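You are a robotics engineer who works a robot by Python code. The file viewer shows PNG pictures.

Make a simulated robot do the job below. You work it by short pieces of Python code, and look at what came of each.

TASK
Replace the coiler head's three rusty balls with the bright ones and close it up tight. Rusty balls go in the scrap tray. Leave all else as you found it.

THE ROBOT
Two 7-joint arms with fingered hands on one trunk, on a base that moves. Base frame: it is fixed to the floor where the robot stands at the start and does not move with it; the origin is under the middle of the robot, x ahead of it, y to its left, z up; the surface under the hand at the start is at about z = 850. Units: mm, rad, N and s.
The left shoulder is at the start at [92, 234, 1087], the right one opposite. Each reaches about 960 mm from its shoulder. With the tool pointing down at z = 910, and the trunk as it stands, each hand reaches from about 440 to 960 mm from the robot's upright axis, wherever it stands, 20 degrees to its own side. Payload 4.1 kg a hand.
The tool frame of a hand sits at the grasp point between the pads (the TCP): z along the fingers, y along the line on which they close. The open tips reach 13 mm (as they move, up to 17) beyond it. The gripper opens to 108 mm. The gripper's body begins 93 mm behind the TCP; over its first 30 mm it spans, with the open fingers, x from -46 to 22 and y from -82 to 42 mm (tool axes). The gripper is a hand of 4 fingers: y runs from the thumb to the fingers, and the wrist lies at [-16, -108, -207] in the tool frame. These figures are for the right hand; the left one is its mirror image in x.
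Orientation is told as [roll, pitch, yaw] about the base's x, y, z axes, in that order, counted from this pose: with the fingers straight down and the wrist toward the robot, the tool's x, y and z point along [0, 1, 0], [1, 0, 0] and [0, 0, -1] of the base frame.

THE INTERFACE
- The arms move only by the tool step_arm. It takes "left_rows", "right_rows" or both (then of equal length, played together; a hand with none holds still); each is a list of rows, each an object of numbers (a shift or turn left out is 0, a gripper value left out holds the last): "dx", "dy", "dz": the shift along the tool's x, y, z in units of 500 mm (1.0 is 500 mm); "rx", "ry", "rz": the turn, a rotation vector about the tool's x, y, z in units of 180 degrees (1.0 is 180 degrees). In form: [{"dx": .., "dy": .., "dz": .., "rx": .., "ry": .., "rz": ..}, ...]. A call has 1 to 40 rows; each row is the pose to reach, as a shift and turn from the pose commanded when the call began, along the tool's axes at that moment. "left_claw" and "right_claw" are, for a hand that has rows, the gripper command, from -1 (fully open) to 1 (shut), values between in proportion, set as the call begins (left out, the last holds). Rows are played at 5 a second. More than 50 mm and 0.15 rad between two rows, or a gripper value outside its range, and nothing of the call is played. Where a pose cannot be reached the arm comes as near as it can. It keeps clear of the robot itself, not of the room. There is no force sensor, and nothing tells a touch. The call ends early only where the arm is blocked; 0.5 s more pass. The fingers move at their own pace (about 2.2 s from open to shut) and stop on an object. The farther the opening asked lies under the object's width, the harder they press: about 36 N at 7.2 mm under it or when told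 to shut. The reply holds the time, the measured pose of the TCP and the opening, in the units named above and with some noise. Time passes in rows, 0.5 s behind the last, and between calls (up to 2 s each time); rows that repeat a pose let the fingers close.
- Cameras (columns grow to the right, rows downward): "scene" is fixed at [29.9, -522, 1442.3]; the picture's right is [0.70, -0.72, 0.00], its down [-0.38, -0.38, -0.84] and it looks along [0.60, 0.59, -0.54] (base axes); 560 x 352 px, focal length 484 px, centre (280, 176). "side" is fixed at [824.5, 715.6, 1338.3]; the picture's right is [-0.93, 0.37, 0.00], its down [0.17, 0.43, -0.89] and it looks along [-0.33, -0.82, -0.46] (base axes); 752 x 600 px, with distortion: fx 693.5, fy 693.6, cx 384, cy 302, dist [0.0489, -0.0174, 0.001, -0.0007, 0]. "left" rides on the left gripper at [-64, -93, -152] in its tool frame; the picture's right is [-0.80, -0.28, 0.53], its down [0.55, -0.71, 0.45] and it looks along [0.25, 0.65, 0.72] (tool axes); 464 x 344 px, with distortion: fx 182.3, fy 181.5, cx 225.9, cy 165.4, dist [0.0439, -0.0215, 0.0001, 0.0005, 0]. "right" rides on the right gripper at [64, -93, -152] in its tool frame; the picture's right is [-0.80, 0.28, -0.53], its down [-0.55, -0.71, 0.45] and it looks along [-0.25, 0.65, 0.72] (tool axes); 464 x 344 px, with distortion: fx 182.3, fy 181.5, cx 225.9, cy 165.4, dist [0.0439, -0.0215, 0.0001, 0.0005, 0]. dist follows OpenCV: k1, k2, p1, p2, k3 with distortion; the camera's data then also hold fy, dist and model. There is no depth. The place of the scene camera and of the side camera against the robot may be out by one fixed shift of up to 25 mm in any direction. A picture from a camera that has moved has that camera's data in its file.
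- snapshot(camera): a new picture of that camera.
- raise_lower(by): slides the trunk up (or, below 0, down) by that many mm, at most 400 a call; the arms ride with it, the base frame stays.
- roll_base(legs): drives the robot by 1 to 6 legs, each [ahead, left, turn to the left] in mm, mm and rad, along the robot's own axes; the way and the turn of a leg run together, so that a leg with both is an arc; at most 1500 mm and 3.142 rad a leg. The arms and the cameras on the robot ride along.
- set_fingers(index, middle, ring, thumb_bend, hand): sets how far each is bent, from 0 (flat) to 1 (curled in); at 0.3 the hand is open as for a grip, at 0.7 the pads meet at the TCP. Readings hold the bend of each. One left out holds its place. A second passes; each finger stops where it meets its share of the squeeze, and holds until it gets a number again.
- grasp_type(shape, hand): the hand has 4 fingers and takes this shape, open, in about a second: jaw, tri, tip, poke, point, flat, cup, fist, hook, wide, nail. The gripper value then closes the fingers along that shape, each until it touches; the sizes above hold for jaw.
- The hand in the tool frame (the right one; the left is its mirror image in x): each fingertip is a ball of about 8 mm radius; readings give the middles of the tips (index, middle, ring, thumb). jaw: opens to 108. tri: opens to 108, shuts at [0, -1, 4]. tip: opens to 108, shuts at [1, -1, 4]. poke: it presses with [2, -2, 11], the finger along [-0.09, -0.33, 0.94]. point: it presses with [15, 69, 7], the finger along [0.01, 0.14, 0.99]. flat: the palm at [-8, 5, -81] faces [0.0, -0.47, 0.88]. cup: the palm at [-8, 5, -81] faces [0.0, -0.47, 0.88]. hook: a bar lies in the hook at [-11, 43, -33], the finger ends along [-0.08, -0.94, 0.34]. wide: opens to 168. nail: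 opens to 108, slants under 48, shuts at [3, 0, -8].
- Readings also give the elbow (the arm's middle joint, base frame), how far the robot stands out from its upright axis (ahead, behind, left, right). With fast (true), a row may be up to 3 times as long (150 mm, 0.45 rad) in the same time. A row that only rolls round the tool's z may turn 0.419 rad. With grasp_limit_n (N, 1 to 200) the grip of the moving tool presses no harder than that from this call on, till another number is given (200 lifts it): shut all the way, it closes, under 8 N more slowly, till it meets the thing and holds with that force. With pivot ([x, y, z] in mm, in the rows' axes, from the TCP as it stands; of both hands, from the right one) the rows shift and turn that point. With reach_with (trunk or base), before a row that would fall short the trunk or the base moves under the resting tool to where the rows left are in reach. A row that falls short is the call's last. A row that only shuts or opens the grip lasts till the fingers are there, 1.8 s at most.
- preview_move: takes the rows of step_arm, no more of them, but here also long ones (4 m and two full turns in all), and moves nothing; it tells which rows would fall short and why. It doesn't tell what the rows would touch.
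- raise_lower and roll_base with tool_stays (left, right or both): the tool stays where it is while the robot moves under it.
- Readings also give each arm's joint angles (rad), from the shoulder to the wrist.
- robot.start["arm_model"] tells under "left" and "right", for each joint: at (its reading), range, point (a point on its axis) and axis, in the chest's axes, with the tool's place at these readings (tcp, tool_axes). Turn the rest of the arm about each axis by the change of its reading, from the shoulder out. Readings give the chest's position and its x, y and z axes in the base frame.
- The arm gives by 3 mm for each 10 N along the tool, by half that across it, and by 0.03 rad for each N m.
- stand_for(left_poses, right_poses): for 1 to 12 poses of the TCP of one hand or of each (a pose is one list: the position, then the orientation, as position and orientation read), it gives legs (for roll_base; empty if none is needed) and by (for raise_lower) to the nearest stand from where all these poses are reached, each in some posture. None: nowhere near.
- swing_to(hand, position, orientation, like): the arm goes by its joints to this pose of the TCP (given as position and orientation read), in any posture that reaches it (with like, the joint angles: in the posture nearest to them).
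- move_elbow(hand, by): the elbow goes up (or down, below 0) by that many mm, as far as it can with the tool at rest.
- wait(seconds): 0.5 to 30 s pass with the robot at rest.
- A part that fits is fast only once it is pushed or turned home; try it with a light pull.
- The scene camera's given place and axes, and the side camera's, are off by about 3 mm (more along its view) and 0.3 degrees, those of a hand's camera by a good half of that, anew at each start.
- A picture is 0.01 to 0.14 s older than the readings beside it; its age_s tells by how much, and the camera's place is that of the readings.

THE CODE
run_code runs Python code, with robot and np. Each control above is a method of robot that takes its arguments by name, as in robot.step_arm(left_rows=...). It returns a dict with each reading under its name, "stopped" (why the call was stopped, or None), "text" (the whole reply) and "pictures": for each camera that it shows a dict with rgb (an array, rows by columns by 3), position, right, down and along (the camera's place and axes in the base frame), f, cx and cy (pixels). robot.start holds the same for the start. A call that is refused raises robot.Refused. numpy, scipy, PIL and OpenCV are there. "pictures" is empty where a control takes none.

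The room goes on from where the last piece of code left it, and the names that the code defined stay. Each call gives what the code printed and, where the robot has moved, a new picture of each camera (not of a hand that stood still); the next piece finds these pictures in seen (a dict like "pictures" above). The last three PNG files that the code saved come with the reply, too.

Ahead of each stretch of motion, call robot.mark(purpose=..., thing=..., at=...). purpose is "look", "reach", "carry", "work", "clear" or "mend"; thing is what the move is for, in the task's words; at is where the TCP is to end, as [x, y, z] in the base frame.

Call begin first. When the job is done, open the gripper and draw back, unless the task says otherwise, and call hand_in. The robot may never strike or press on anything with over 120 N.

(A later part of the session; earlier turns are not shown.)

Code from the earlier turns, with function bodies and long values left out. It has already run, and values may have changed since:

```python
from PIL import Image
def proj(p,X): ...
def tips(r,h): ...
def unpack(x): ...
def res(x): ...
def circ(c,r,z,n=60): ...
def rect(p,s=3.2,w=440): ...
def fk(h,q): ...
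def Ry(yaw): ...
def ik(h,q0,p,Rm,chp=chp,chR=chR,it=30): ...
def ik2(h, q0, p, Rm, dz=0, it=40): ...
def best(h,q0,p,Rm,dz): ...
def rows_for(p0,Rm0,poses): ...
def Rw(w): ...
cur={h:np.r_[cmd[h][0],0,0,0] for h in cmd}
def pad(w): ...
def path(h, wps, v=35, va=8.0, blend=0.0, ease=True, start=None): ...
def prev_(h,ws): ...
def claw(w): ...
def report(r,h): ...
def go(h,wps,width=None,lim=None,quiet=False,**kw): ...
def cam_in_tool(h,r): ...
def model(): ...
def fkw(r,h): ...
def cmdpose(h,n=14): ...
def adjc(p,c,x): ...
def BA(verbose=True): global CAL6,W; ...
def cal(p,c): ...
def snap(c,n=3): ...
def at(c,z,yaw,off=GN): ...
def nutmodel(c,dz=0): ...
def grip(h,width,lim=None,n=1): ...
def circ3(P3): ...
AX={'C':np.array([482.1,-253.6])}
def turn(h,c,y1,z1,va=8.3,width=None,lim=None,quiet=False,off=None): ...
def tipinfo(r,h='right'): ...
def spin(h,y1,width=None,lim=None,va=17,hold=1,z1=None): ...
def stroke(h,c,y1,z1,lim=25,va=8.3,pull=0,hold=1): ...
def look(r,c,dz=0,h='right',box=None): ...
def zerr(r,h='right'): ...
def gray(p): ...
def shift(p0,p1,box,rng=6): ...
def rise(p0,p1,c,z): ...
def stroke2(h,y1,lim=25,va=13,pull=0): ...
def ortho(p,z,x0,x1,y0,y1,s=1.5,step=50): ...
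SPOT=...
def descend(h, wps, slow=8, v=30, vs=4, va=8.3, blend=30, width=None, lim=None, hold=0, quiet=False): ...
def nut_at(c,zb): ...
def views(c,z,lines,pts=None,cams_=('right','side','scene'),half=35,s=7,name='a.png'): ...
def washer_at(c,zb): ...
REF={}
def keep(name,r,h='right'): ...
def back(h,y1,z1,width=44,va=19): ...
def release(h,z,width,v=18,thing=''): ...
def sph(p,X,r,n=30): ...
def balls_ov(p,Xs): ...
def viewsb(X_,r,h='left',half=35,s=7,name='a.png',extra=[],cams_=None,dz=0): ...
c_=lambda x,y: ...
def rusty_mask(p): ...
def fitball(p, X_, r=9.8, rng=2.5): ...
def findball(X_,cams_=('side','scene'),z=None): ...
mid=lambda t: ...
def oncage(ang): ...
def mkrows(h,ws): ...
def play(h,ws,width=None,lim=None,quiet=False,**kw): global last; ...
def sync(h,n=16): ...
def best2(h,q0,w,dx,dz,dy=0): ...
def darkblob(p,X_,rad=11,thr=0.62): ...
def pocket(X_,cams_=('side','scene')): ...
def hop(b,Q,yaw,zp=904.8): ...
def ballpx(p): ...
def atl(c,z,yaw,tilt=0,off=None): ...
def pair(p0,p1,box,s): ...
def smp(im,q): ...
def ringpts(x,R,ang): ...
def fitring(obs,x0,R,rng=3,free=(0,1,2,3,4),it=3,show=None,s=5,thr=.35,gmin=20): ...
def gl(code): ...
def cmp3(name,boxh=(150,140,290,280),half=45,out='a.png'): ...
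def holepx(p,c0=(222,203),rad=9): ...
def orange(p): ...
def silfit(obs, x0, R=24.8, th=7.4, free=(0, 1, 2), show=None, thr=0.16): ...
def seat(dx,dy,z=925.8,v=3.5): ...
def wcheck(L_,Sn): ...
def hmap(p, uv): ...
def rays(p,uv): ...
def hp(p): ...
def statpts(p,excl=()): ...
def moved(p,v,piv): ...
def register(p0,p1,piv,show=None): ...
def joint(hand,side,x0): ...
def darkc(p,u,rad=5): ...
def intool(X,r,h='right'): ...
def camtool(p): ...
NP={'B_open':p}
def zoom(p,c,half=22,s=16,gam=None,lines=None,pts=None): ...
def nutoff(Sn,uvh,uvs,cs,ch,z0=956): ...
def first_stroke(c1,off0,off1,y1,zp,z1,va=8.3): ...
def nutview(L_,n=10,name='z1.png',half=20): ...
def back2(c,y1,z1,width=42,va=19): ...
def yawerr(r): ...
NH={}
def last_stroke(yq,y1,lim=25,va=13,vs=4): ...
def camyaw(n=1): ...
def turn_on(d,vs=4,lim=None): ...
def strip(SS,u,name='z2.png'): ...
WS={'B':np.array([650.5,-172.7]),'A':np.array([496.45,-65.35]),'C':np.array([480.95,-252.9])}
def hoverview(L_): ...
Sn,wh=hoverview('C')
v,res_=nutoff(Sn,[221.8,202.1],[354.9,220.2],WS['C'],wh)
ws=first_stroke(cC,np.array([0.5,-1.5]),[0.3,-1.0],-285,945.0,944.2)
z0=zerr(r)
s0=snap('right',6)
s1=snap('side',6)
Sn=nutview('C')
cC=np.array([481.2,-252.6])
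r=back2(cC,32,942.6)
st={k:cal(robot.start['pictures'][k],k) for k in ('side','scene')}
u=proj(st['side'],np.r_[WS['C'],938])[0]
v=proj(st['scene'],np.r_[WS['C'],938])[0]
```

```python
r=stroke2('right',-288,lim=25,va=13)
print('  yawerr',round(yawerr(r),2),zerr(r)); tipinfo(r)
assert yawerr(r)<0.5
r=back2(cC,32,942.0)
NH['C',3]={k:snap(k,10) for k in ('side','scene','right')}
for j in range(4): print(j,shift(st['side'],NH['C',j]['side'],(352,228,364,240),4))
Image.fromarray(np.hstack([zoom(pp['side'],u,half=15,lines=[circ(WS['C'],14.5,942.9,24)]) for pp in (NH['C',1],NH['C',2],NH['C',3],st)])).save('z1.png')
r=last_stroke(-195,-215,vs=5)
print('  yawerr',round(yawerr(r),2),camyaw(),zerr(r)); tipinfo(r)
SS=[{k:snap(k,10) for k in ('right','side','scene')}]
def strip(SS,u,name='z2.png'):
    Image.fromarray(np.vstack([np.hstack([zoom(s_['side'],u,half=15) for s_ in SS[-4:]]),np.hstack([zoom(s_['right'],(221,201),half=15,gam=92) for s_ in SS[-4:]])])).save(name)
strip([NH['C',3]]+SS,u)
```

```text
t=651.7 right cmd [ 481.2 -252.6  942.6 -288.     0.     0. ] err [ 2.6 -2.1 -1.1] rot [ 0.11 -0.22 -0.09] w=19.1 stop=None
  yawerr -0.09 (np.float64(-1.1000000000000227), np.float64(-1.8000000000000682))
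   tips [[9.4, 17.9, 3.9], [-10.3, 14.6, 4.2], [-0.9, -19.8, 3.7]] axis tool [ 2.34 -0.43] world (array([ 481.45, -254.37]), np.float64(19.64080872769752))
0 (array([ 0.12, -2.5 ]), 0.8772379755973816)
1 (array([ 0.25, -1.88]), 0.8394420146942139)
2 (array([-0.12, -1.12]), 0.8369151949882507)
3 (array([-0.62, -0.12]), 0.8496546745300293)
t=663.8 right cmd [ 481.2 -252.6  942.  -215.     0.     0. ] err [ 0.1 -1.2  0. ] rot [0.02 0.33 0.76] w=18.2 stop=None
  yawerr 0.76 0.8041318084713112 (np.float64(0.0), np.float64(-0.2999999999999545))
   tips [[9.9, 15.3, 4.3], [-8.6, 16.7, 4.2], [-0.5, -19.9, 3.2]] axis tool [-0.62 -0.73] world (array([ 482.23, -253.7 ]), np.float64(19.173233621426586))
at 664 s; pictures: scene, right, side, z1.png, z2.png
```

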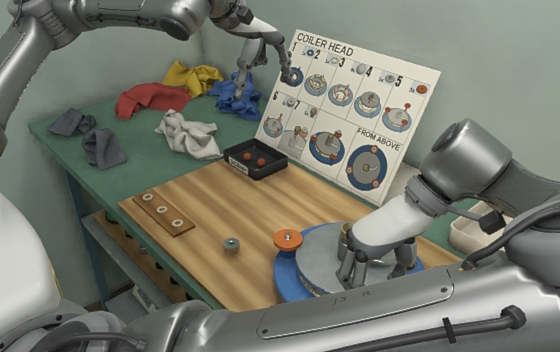

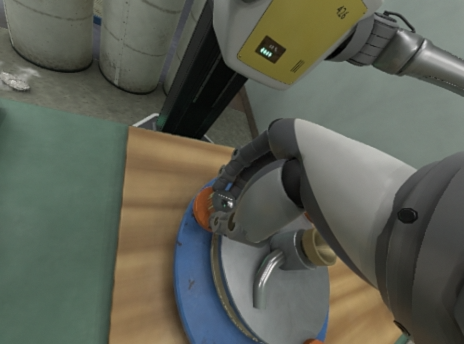

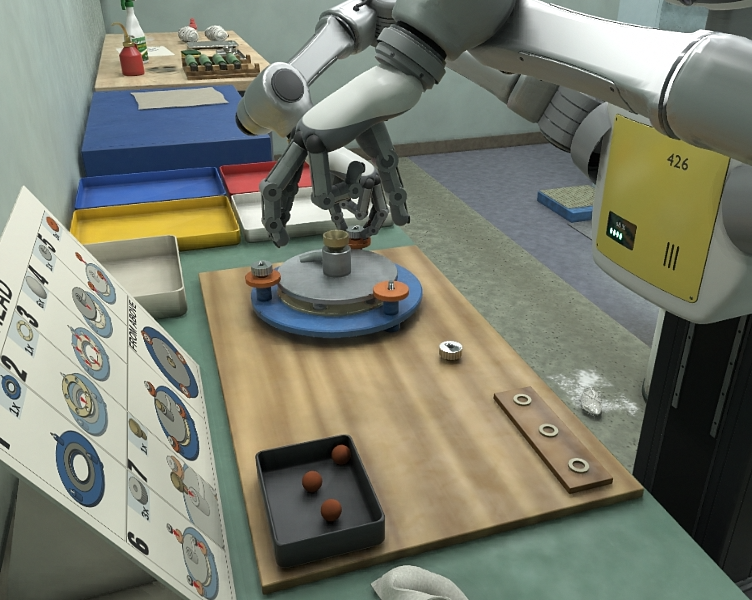

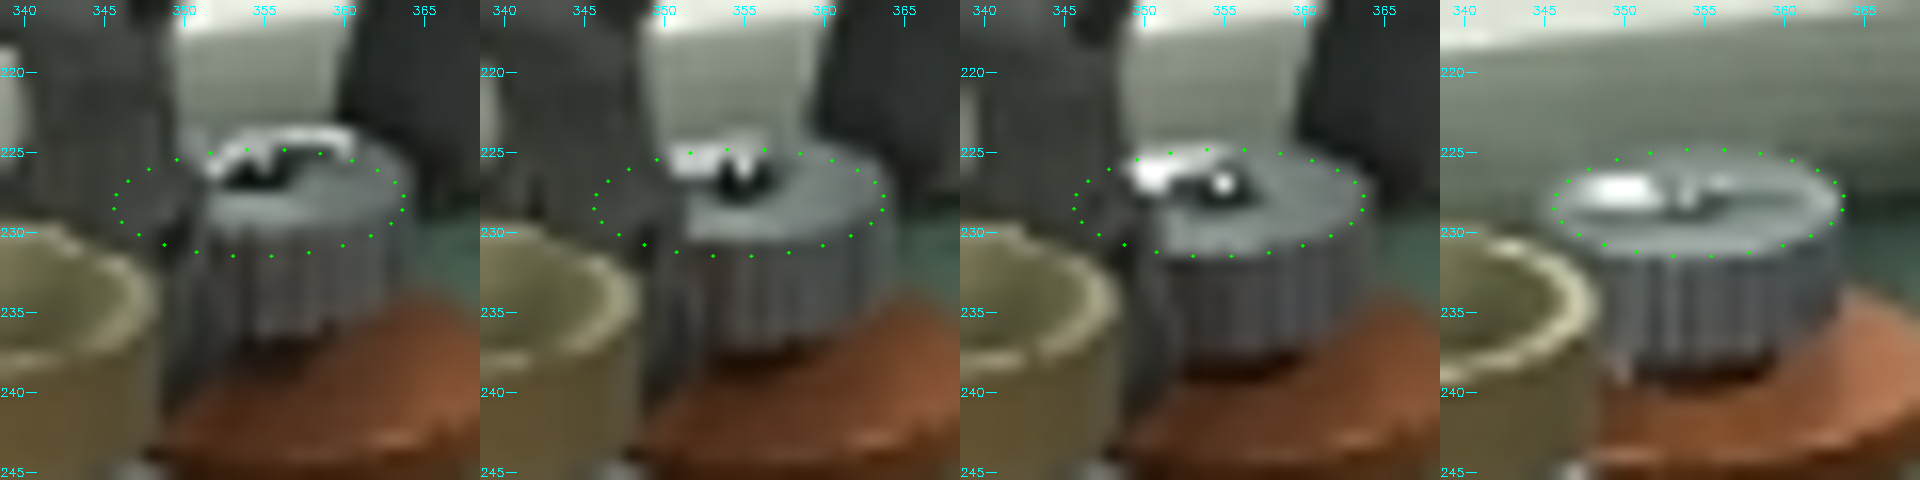

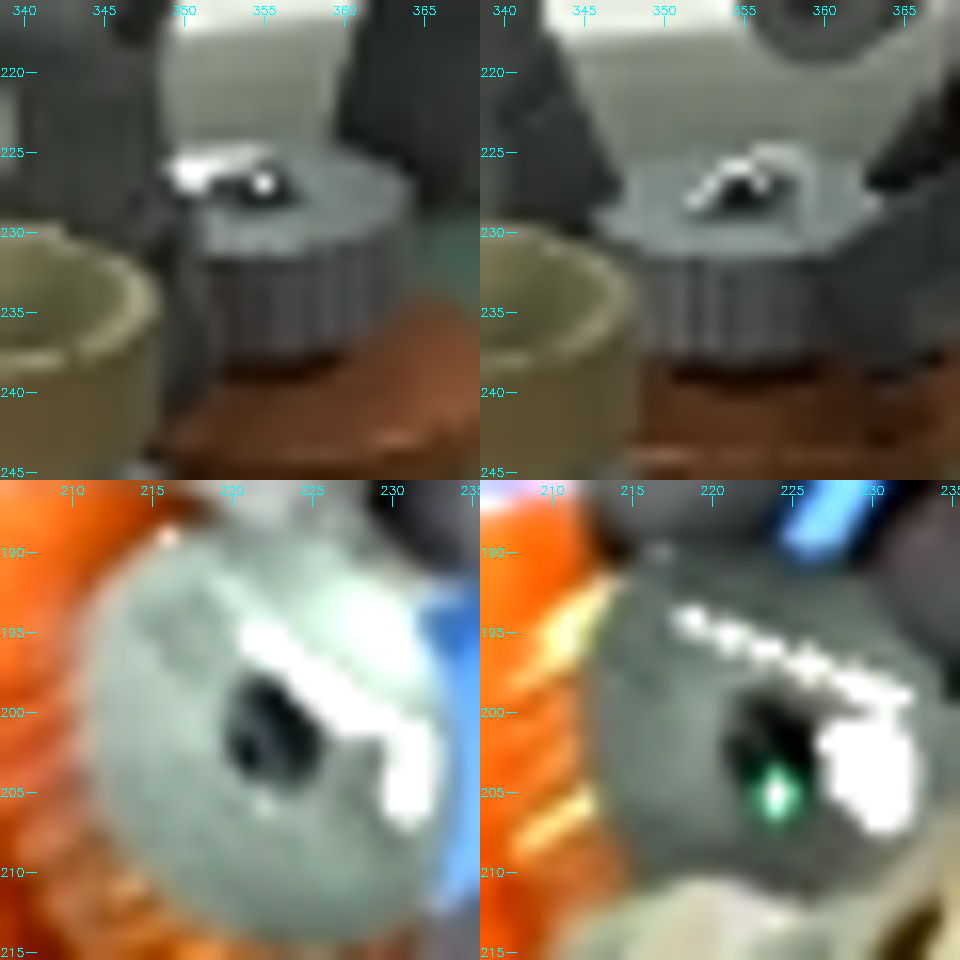

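```python
r=turn_on(8,vs=4)
SS.append({k:snap(k,10) for k in ('right','side','scene')})
strip(SS,u)
print(shift(SS[0]['side'],SS[1]['side'],(349,223,361,240),2),shift(SS[0]['side'],SS[1]['side'],(400,290,428,330),2),shift(SS[0]['side'],SS[1]['side'],(246,255,280,325),2))
```

```text
t=664.7 right cmd [ 481.2 -252.6  942.  -223.     0.     0. ] err [-2.3 -2.2  0.1] rot [-0.06  0.44  0.45] w=18.3 stop=None
  yawerr 0.45 0.58 (np.float64(0.10000000000002274), np.float64(-2.0))
   tips [[9.6, 14.6, 3.6], [-7.7, 19.6, 4.7], [-1.9, -20.4, 1.6]] axis tool [-4.08 -0.3 ] world (array([ 481.85, -252.  ]), np.float64(20.228366011764223))
(array([0., 0.]), 0.9902374148368835) (array([0., 0.]), 0.9992442727088928) (array([0., 0.]), 0.9965904951095581)
at 665 s; pictures: scene, right, side, z2.png
```

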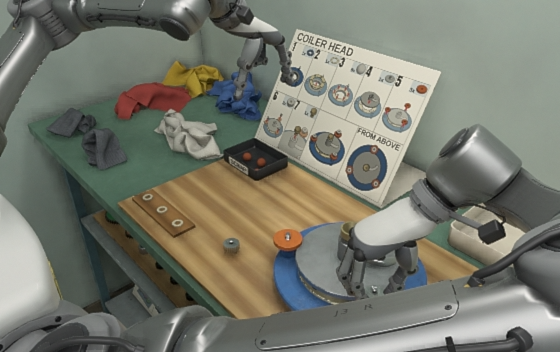

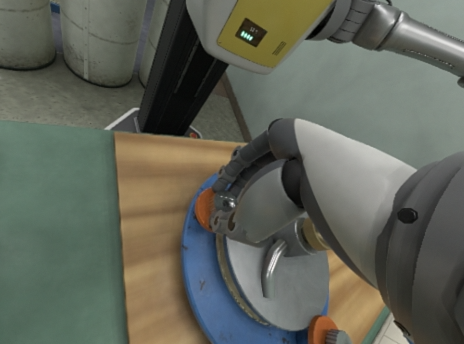

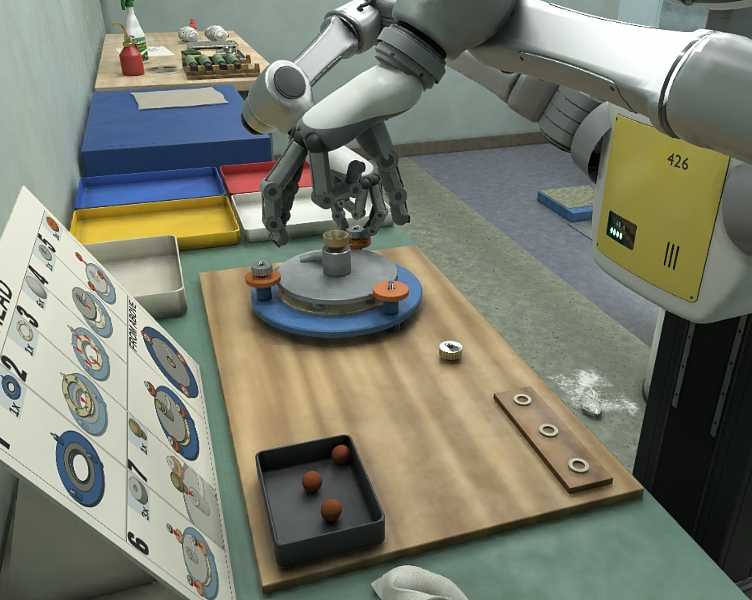

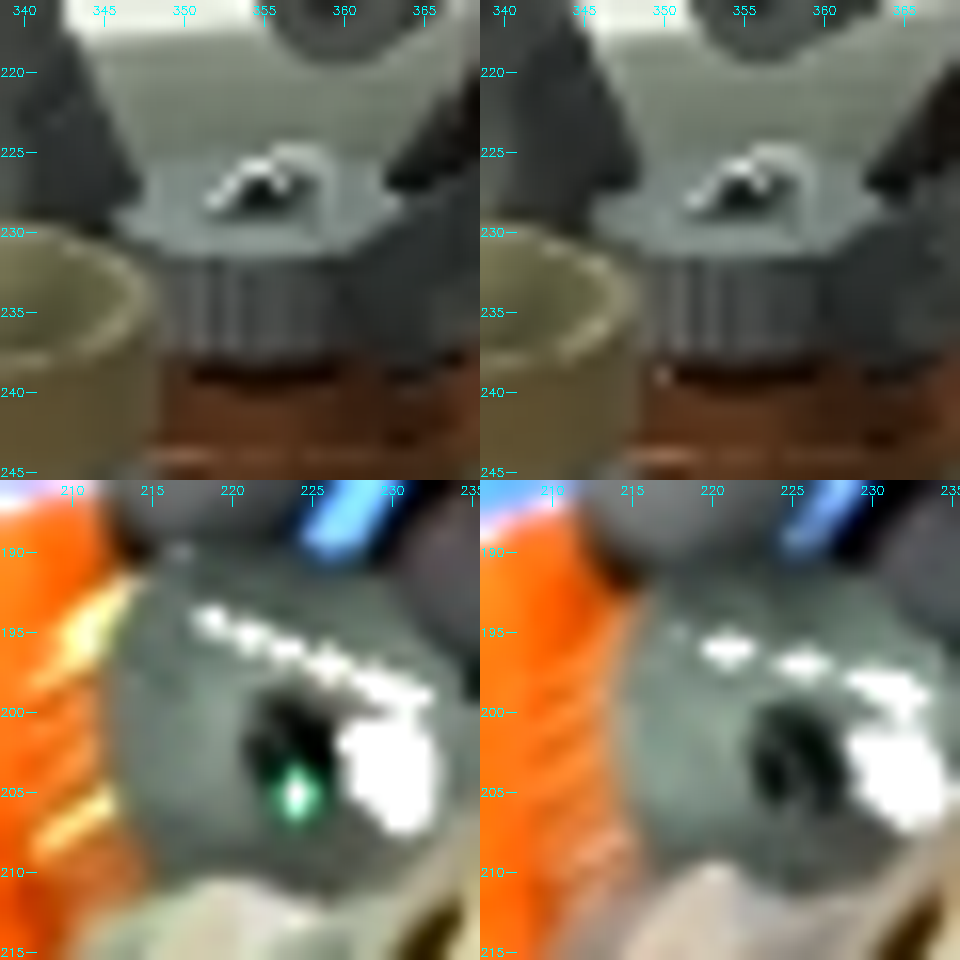

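```python
robot.mark(purpose='clear',thing='second thumb nut',at=[481.,-252.6,966.])
c0=cur['right'].copy()
r=play('right',[c0,c0+[0,0,8,0,0,0],c0+[0,0,24,0,0,0]],width=44,quiet=True)
w=at([454.6,38.0],878.8,20); print(w)
robot.mark(purpose='reach',thing='third thumb nut',at=[float(x) for x in w[:3]])
r=descend('right',[[476,-245,988,-215,0,0],[w[0],w[1]-15,980,5,0,0],[w[0],w[1],925,20,0,0],w],slow=12,v=30,vs=6,blend=30,width=44)
print(zerr(r))
im=views(SPOT['nA'],875,nut_at(SPOT['nA'],862.5),pts=tips(r,'right'),half=30,s=9,cams_=('right','side'))
tipinfo(r)
p=snap('right',6); NP['A_open']=p
x,e,n=fitring([(p,np.arange(0,360,8))],[454.7,38,878.9,0,0],14.5,rng=2.5,free=(0,1),show='b.png',s=12,thr=.6); print(x,e,n,intool(x[:3],r),proj(p,x[:3]))
Sn={k:snap(k,8) for k in ('right','side','scene')}
print('A',silfit([(Sn['side'],None),(Sn['scene'],None)],[496,-64.9,925.45],free=(0,1)))
print('C',silfit([(Sn['side'],None),(Sn['scene'],None)],[481,-252.9,925.45],free=(0,1)))
```

```text
[453.49  38.13 878.8   20.     0.     0.  ]
t=674.4 right cmd [453.49  38.13 878.8   20.     0.     0.  ] err [-0.49 -1.53 -1.5 ] rot [ 0.    0.   -0.12] w=45.0 stop=None
(np.float64(-1.5), np.float64(-0.8999999999998636))
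   tips [[9.6, 29.7, 3.7], [-8.9, 29.2, 4.1], [-1.9, -29.7, 2.2]] axis tool [1.13 0.53] world (array([453.11,  37.84]), np.float64(30.377927645811365))
[456.33  37.51 878.9    0.     0.  ] 0.21 [45] [-0.28  3.44 -1.6 ] [[223.74 199.7 ]]
A (array([496.59, -65.21, 925.45]), np.float64(0.1), [59, 0])
C (array([ 481.21, -252.85,  925.45]), np.float64(0.2), [28, 47])
at 674 s; pictures: scene, right, side, a.png, b.png
```

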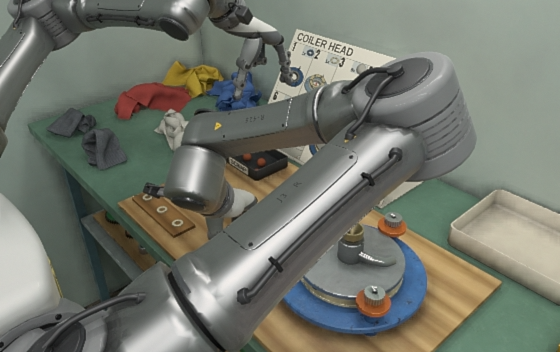

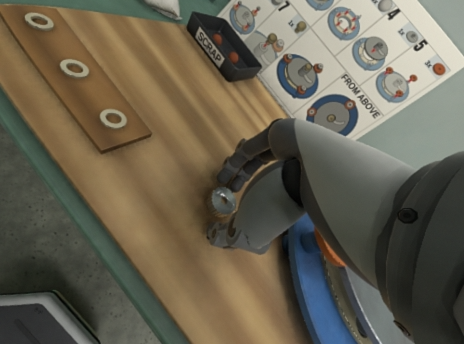

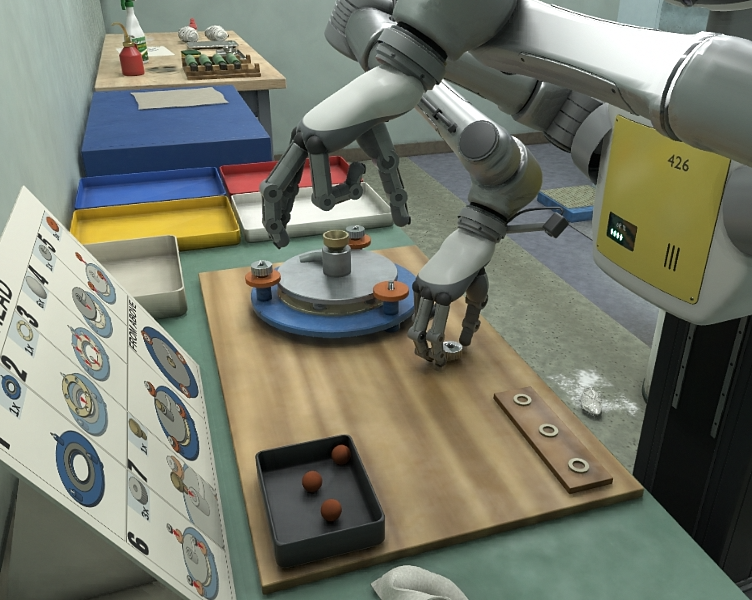

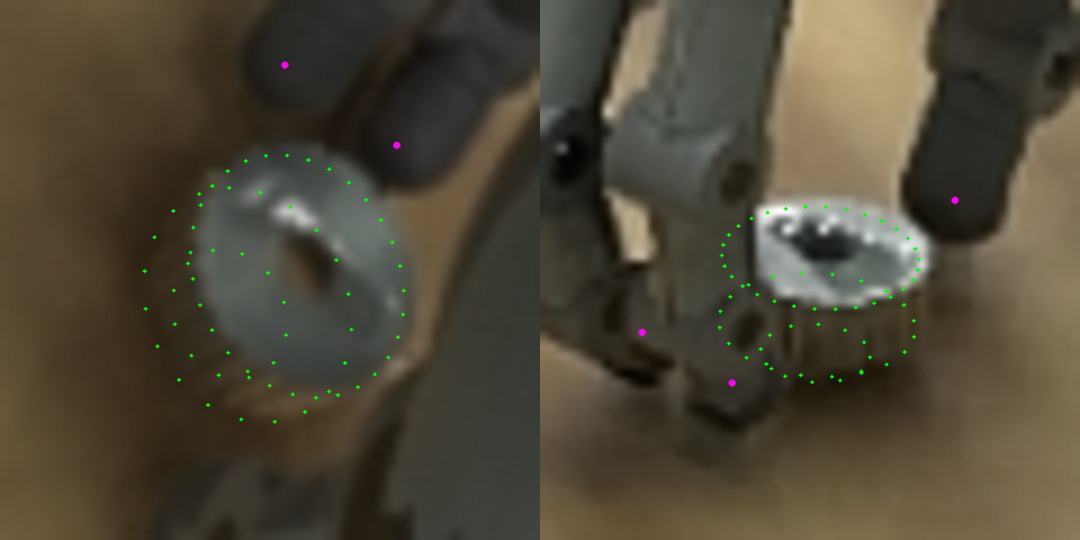

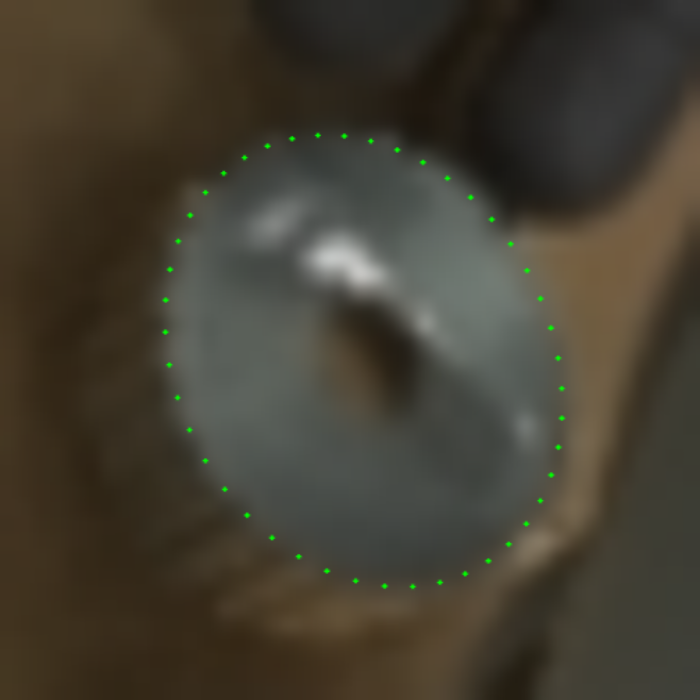

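```python
WS['A']=np.array([496.55,-65.25])
r=play('right',[cur['right']+[2.1,0.75,1.0,0,0,0]],width=0,lim=25,quiet=True)
r=grip('right',0,lim=25); tipinfo(r)
assert 15<r['right_gripper_width']<26
w=at(AX['A']+[0.4,0.2],956,34,off=np.array([0.5,-1.3]))
robot.mark(purpose='carry',thing='third thumb nut onto its stud',at=[float(w[0]),float(w[1]),946.])
c0=cur['right'].copy()
r=descend('right',[[c0[0],c0[1],886,20,0,0],[c0[0]+3,c0[1]-8,972,22,0,0],[w[0],w[1],972,34,0,0],w],slow=6,v=24,vs=4,blend=22)
Sn,wh=hoverview('A'); tipinfo(r); print(zerr(r))
```

```text
t=675.8 right cmd [455.59  38.88 879.8   20.     0.     0.  ] err [-0.29 -1.68 -1.4 ] rot [ 0.    0.   -0.12] w=21.7 stop=None
   tips [[10.7, 18.4, 4.4], [-9.7, 16.8, 5.3], [-1.1, -19.1, 3.3]] axis tool [1.83 0.58] world (array([455.22,  39.12]), np.float64(19.900663547155478))
t=679.5 right cmd [498.56 -65.19 956.    34.     0.     0.  ] err [ 1.34  1.09 -0.5 ] rot [ 0.03 -0.05 -0.25] w=19.1 stop=None
hand washer (array([499.4 , -64.48, 925.4 ]), np.float64(0.23), [36])
925.4 [[390.39 288.17]] [[207.79 210.03]] [[287.51 237.5 ]]
936 [[390.43 281.27]] [[212.19 207.48]] [[287.52 232.66]]
955 [[390.5  268.71]] [[220.97 202.4 ]] [[287.54 223.81]]
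956 [[390.5  268.04]] [[221.46 202.11]] [[287.54 223.34]]
   tips [[8.5, 18.4, 4.1], [-9.7, 16.8, 5.3], [-1.1, -19.1, 3.3]] axis tool [0.92 0.36] world (array([499.7 , -63.14]), np.float64(19.567471571901468))
(np.float64(-0.5), np.float64(1.0))
at 680 s; pictures: scene, right, side, z1.png, b.png
```

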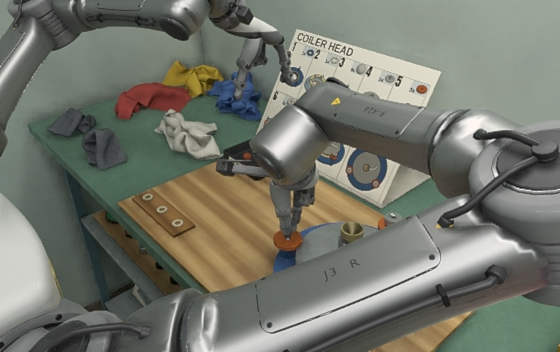

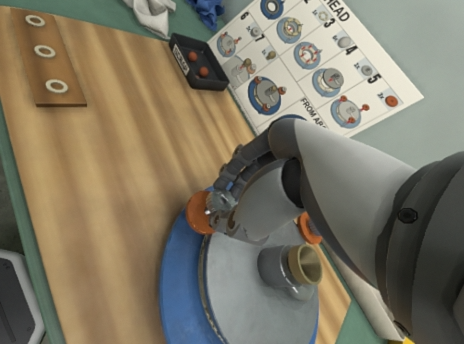

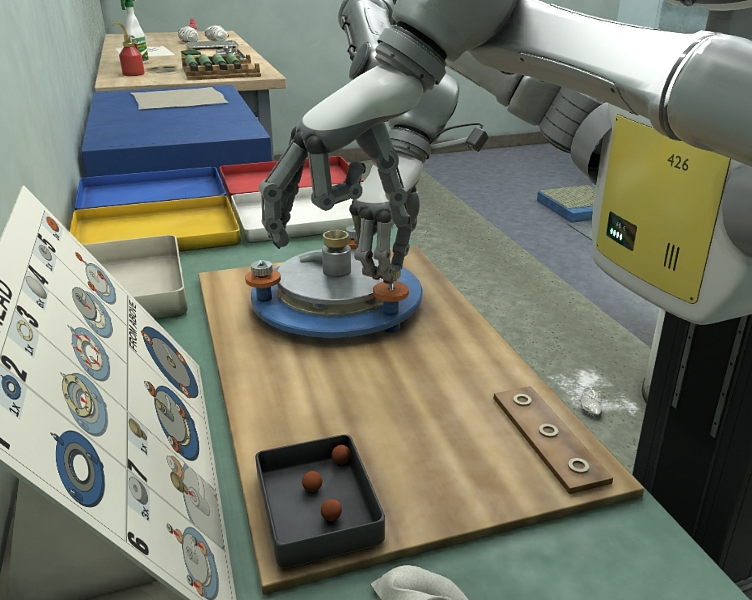

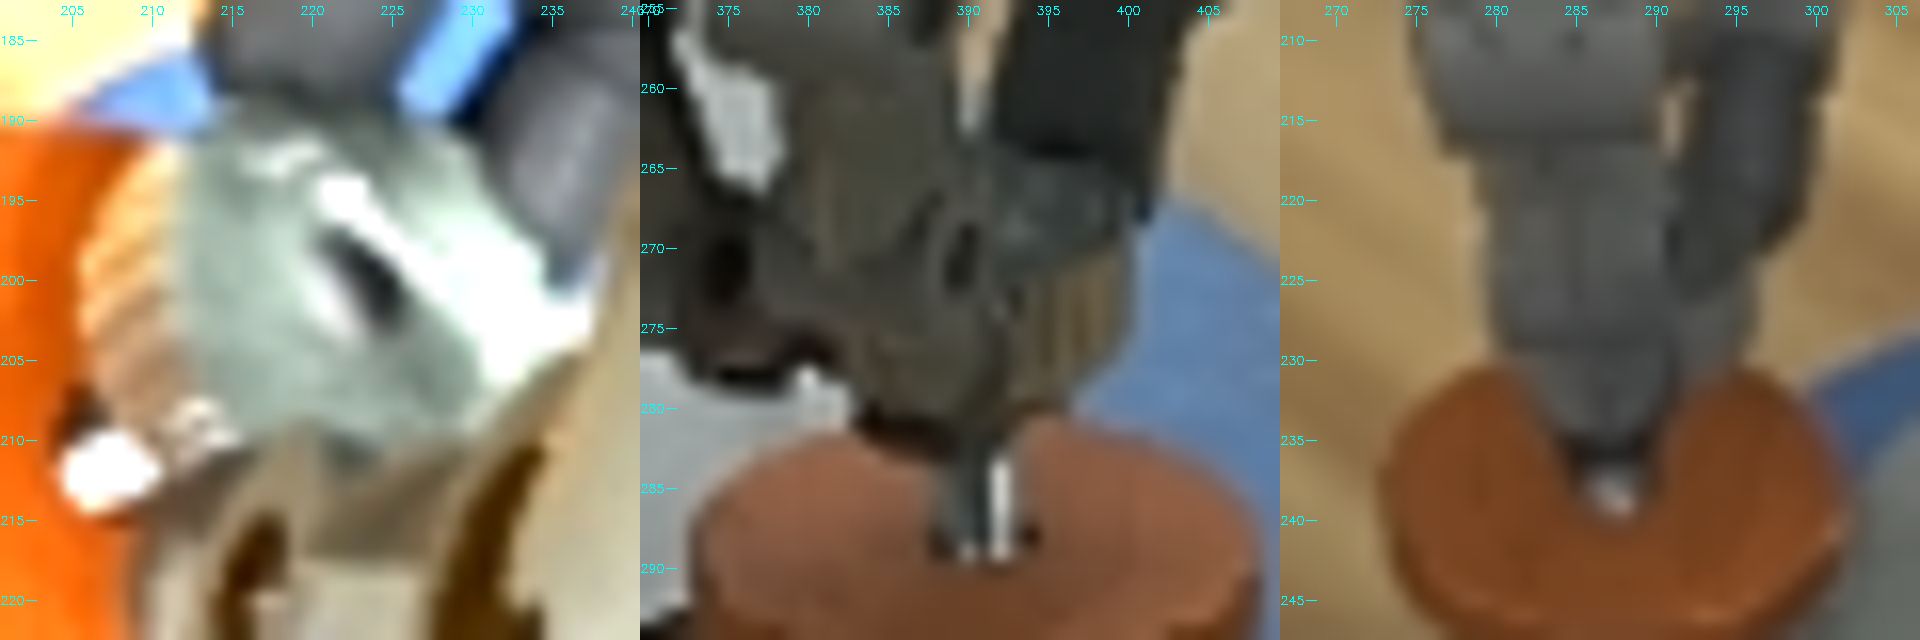

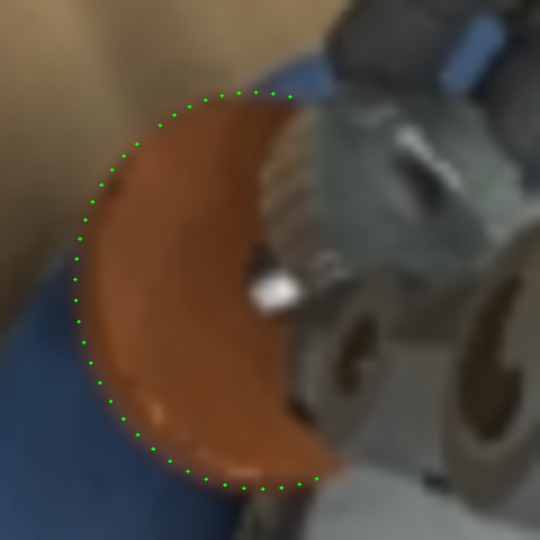

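```python
v,res_=nutoff(Sn,[222.7,200.4],[389.6,267.5],WS['A'],wh); print(v,res_)
assert np.abs(v[:2]).max()<2.8
r=seat(-0.85*v[0],-0.7*v[1],945.6,v=2.5)
print(zerr(r)); tipinfo(r)
Sn=nutview('A')
for z in (942.9,947.1,952.4): print(z,proj(Sn['side'],np.r_[WS['A'],z]))
```

```text
[  1.55   0.82 957.34] [0.08 0.   0.08 0.06]
t=681.0 right cmd [497.24 -65.76 945.6   34.     0.     0.  ] err [-0.24 -0.24  0.4 ] rot [ 0.1  -0.14 -0.25] w=19.3 stop=None
(np.float64(0.39999999999997726), np.float64(0.8000000000000682))
   tips [[8.5, 18.4, 4.1], [-9.7, 16.8, 5.3], [-1.1, -19.1, 3.3]] axis tool [0.92 0.36] world (array([496.8 , -65.03]), np.float64(19.56849246339879))
942.9 [[390.45 276.73]]
947.1 [[390.47 273.96]]
952.4 [[390.49 270.44]]
at 681 s; pictures: scene, right, side, z1.png
```

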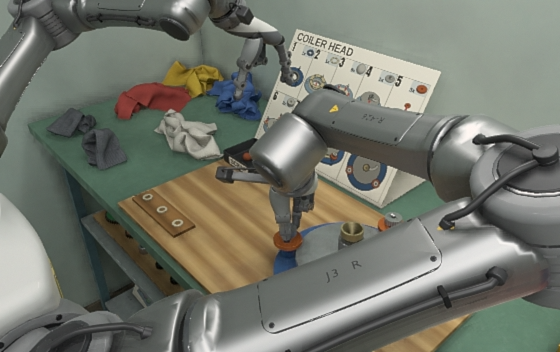

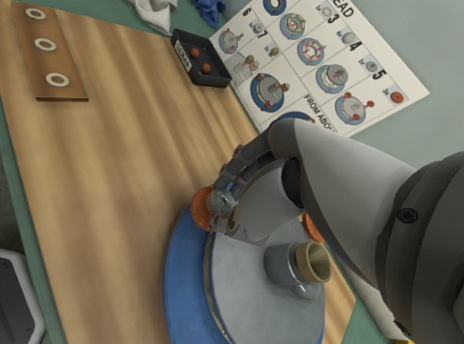

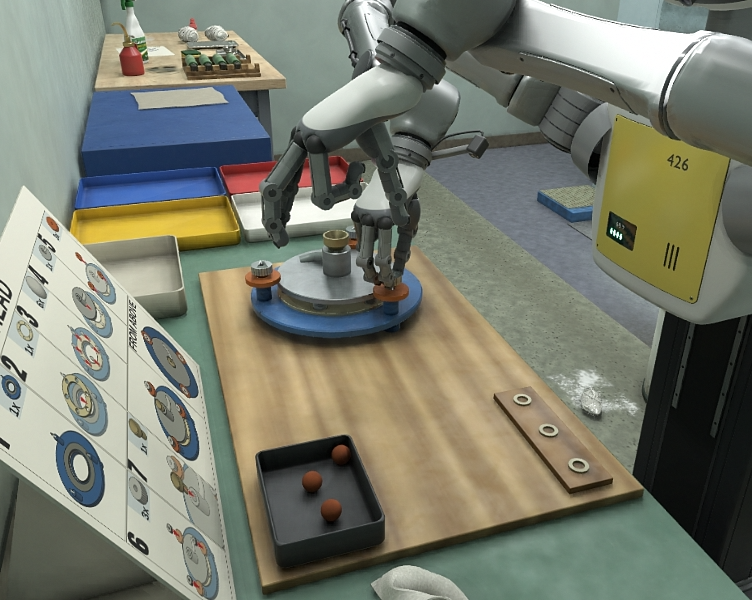

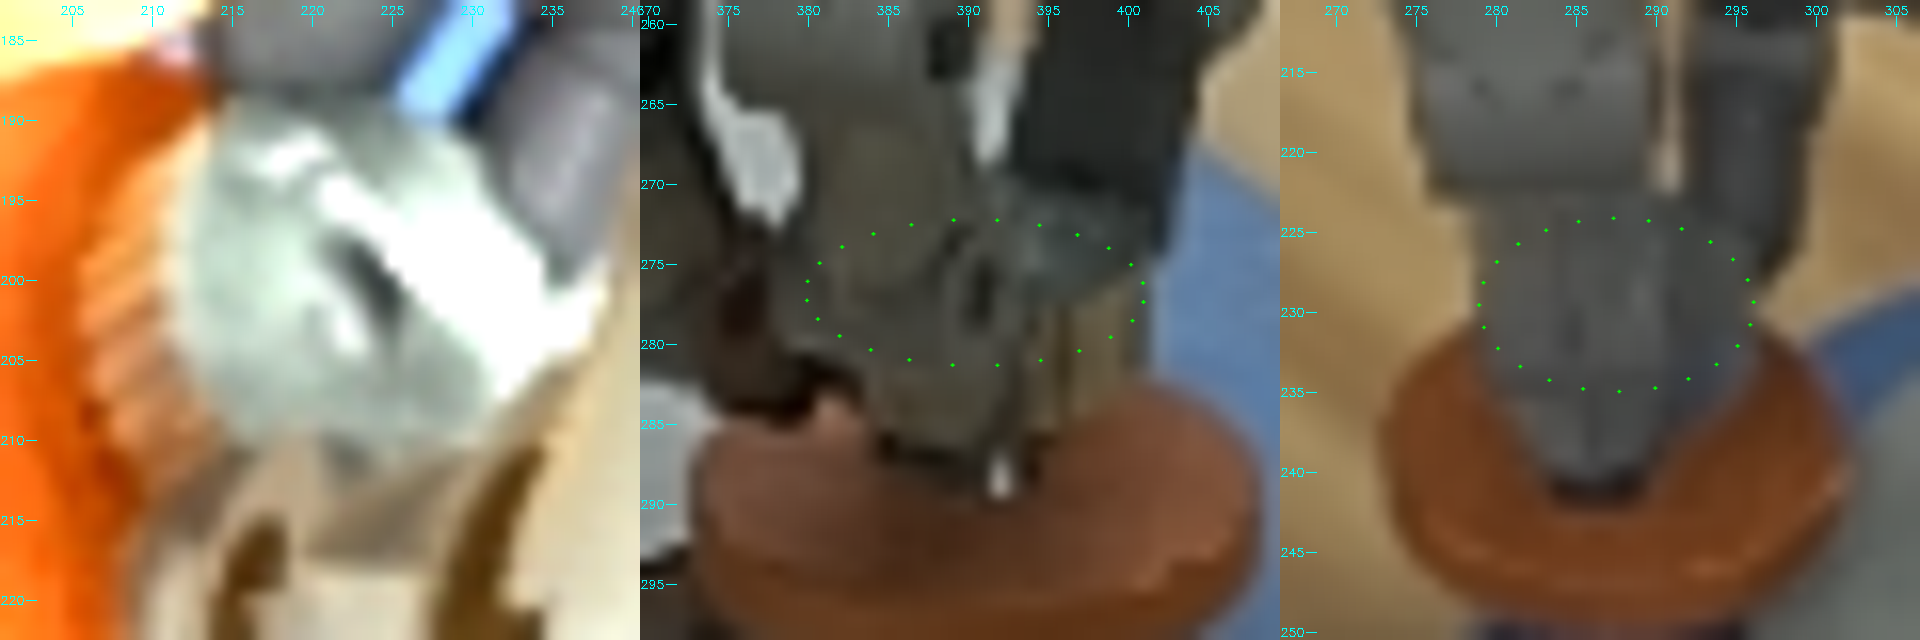

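```python
cA=np.array([496.8,-65.4])
ws=first_stroke(cA,np.array([0.3,0.2]),[0.1,0.0],-284,944.4,943.6)
robot.mark(purpose='work',thing='third thumb nut',at=[float(x) for x in ws[-1][:3]])
r=play('right',ws)
z0=zerr(r); s0=snap('right',6); s1=snap('side',6)
r=play('right',[cur['right']+[0,0,2,0,0,0],cur['right']+[0,0,3.5,0,0,0]])
print(z0,zerr(r))
Sn=nutview('A')
print('side',shift(s1,Sn['side'],(378,255,404,284),4),'hand bg',shift(s0,Sn['right'],(160,170,203,240),4))
```

```text
t=689.5 right cmd [ 496.9   -65.42  943.6  -284.      0.      0.  ] err [0.8  0.82 1.  ] rot [ 0.18  0.25 -0.2 ] w=19.4 stop=None
t=690.5 right cmd [ 496.9   -65.42  947.1  -284.      0.      0.  ] err [ 0.5   0.02 -0.9 ] rot [ 0.03  0.35 -0.03] w=19.3 stop=None
(np.float64(1.0), np.float64(0.5000000000001137)) (np.float64(-0.8999999999999773), np.float64(-2.3999999999999773))
side (array([ 0.  , -0.38]), 0.990367591381073) hand bg (array([-0.12,  0.  ]), 0.9966353178024292)
at 690 s; pictures: scene, right, side, z1.png
```

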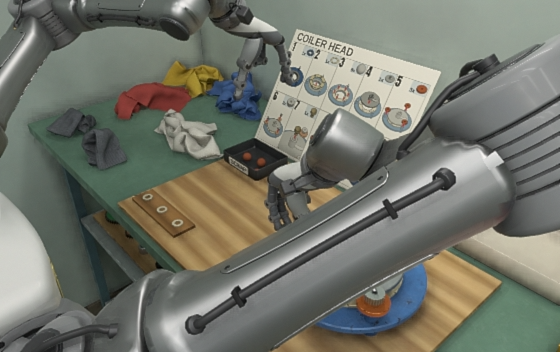

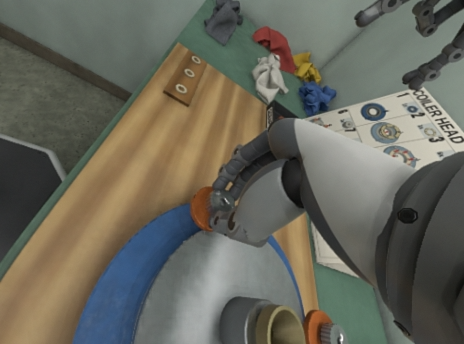

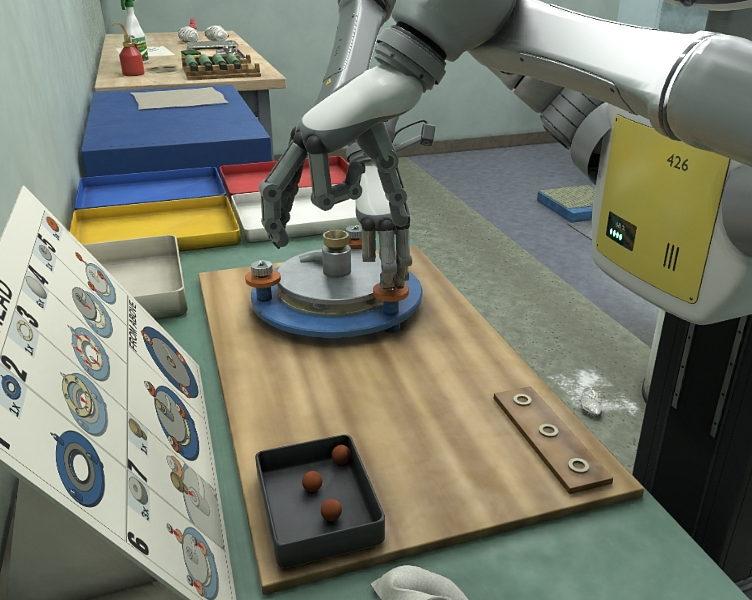

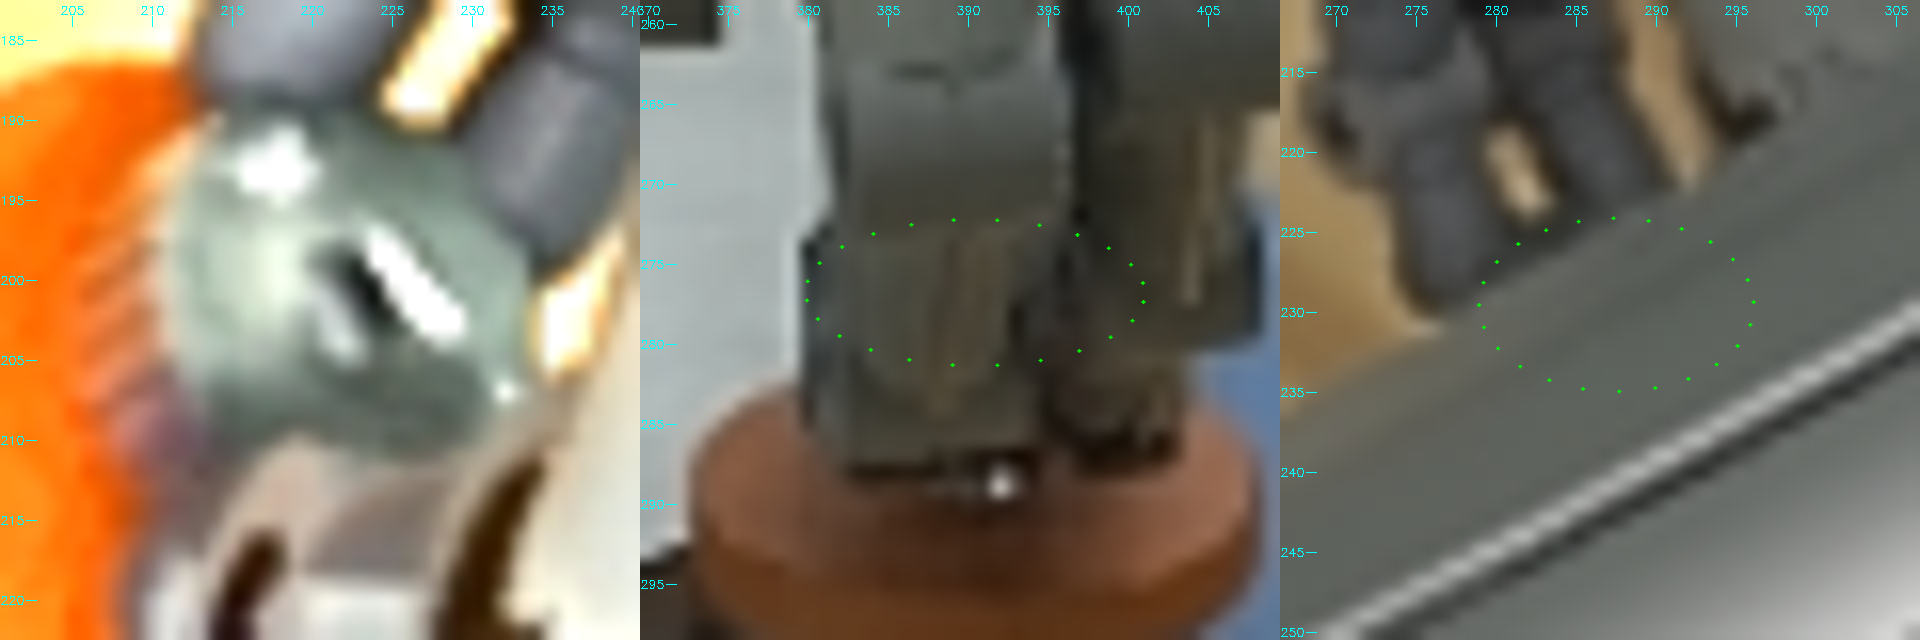

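```python
for i,z in enumerate((944.4,943.4,942.4)):
    r=back2(cA,34,z)
    NH['A',i]={k:snap(k,10) for k in ('side',)}
    r=stroke2('right',-284,lim=25,va=13)
    print('  yawerr',round(yawerr(r),2),zerr(r)); tipinfo(r)
    assert yawerr(r)<0.55
r=back2(cA,34,941.9)
NH['A',3]={k:snap(k,10) for k in ('side','scene','right')}
u=proj(st['side'],np.r_[WS['A'],938])[0]
for j in range(4): print(j,shift(REF['wB_grip']['side'],NH['A',j]['side'],(392,276,404,291),5))
Image.fromarray(np.hstack([zoom(pp['side'],u,half=15,lines=[circ(WS['A'],14.5,942.9,24)]) for pp in (NH['A',1],NH['A',2],NH['A',3],REF['wB_grip'])])).save('z1.png')
```

```text
t=702.9 right cmd [ 496.8  -65.4  944.4 -284.     0.     0. ] err [ 1.5  0.3 -1.4] rot [ 0.03  0.11 -0.08] w=20.1 stop=None
  yawerr -0.08 (np.float64(-1.3999999999999773), np.float64(-0.39999999999997726))
   tips [[10.5, 16.5, 3.7], [-9.6, 17.0, 4.7], [0.0, -19.8, 3.2]] axis tool [ 0.03 -0.14] world (array([498.23, -65.23]), np.float64(19.659704975841727))
t=715.5 right cmd [ 496.8  -65.4  943.4 -284.     0.     0. ] err [ 0.8 -0.9 -1.1] rot [-0.11  0.03  0.09] w=18.3 stop=None
  yawerr 0.09 (np.float64(-1.1000000000000227), np.float64(0.10000000000002274))
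   tips [[9.7, 17.3, 4.3], [-10.2, 16.3, 3.9], [-1.5, -19.5, 3.4]] axis tool [ 0.6  -0.03] world (array([497.01, -66.2 ]), np.float64(19.578231919455177))
t=728.0 right cmd [ 496.8  -65.4  942.4 -284.     0.     0. ] err [ 1.9 -0.7  1.1] rot [ 0.17 -0.04 -0.14] w=19.2 stop=None
  yawerr -0.14 (np.float64(1.1000000000000227), np.float64(-0.6999999999999318))
   tips [[10.2, 18.1, 4.6], [-8.5, 15.9, 4.1], [-0.1, -18.8, 2.5]] axis tool [2.82 0.27] world (array([496.04, -65.14]), np.float64(19.29768341677862))
0 (array([-1.88, -2.5 ]), 0.8124271631240845)
1 (array([-1.62, -2.  ]), 0.7616037726402283)
2 (array([-2.12, -1.  ]), 0.7797827124595642)
3 (array([-2.25, -0.25]), 0.7324851751327515)
at 734 s; pictures: scene, right, side, z1.png
```

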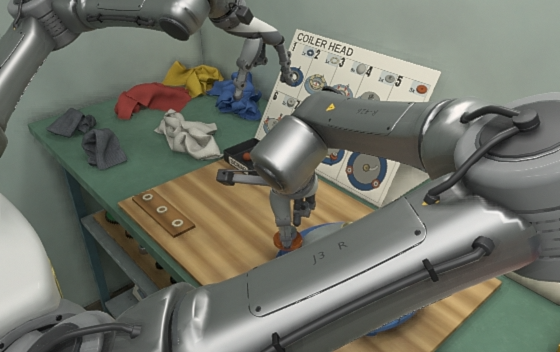

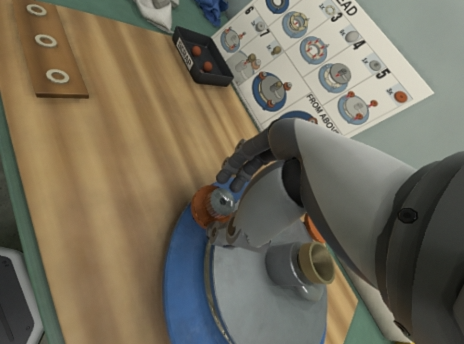

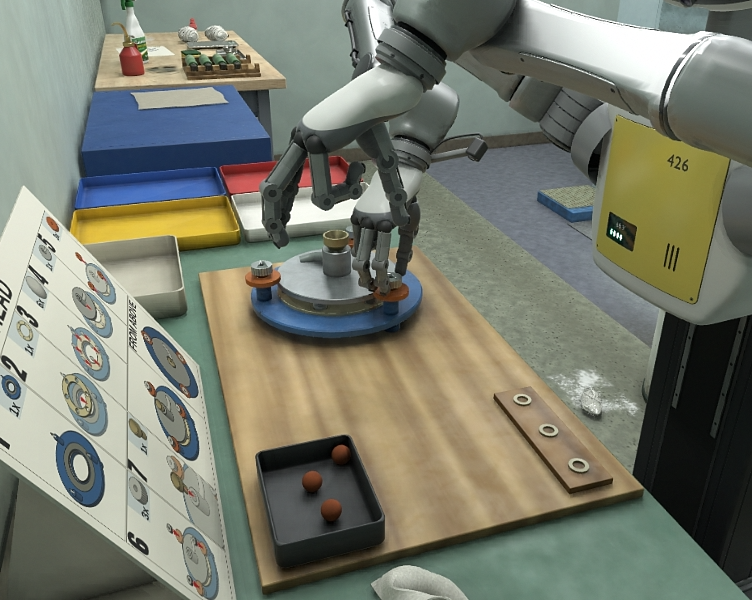

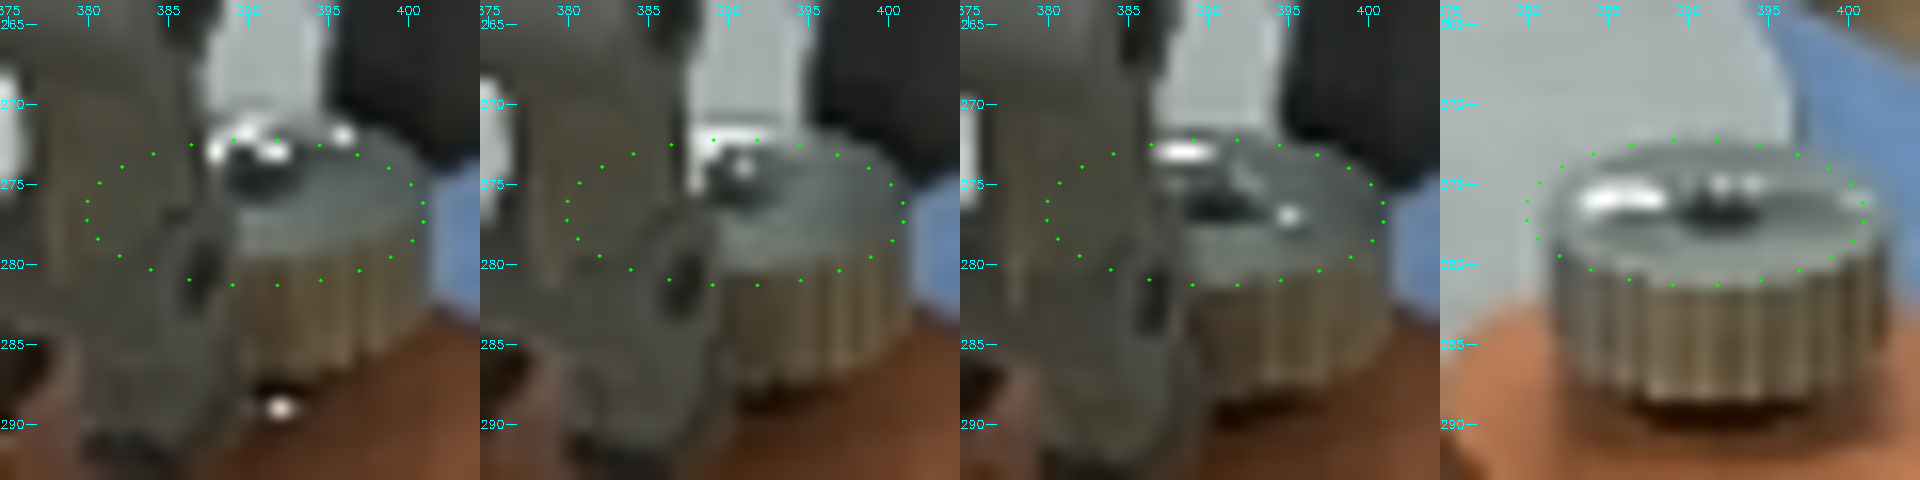

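```python
r=last_stroke(-172,-192,vs=5)
print('  yawerr',round(yawerr(r),2),camyaw(),zerr(r)); tipinfo(r)
SS=[{k:snap(k,10) for k in ('right','side')}]
def wound(r):
    off=circ3(np.array(r['right_fingertips'])[[0,1,3]])[0]
    return (yawerr(r)+camyaw()-0.15)/2>0.36 or abs(off[0])>3.6
for j in range(4):
    if wound(r): break
    r=turn_on(14,vs=5)
    SS.append({k:snap(k,10) for k in ('right','side')})
strip(SS,u)
```

```text
t=739.5 right cmd [ 496.8  -65.4  941.9 -192.     0.     0. ] err [0.3 0.3 0.1] rot [-0.42  0.21  0.11] w=18.7 stop=None
  yawerr 0.11 0.23400961997072045 (np.float64(0.10000000000002274), np.float64(-0.39999999999997726))
   tips [[10.1, 17.2, 4.7], [-10.0, 16.0, 3.9], [-1.3, -19.8, 2.6]] axis tool [ 1.06 -0.27] world (array([497.13, -66.22]), np.float64(19.67483864418531))
t=740.6 right cmd [ 496.8  -65.4  941.9 -206.     0.     0. ] err [0.5 0.1 0.1] rot [-0.18  0.15  0.7 ] w=18.7 stop=None
  yawerr 0.7 0.86 (np.float64(0.10000000000002274), np.float64(-0.1999999999999318))
   tips [[10.1, 17.2, 4.7], [-10.1, 17.5, 4.4], [-1.3, -19.8, 2.6]] axis tool [-0.26  0.13] world (array([497.28, -65.03]), np.float64(19.96301254621674))
at 741 s; pictures: scene, right, side, z2.png
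```

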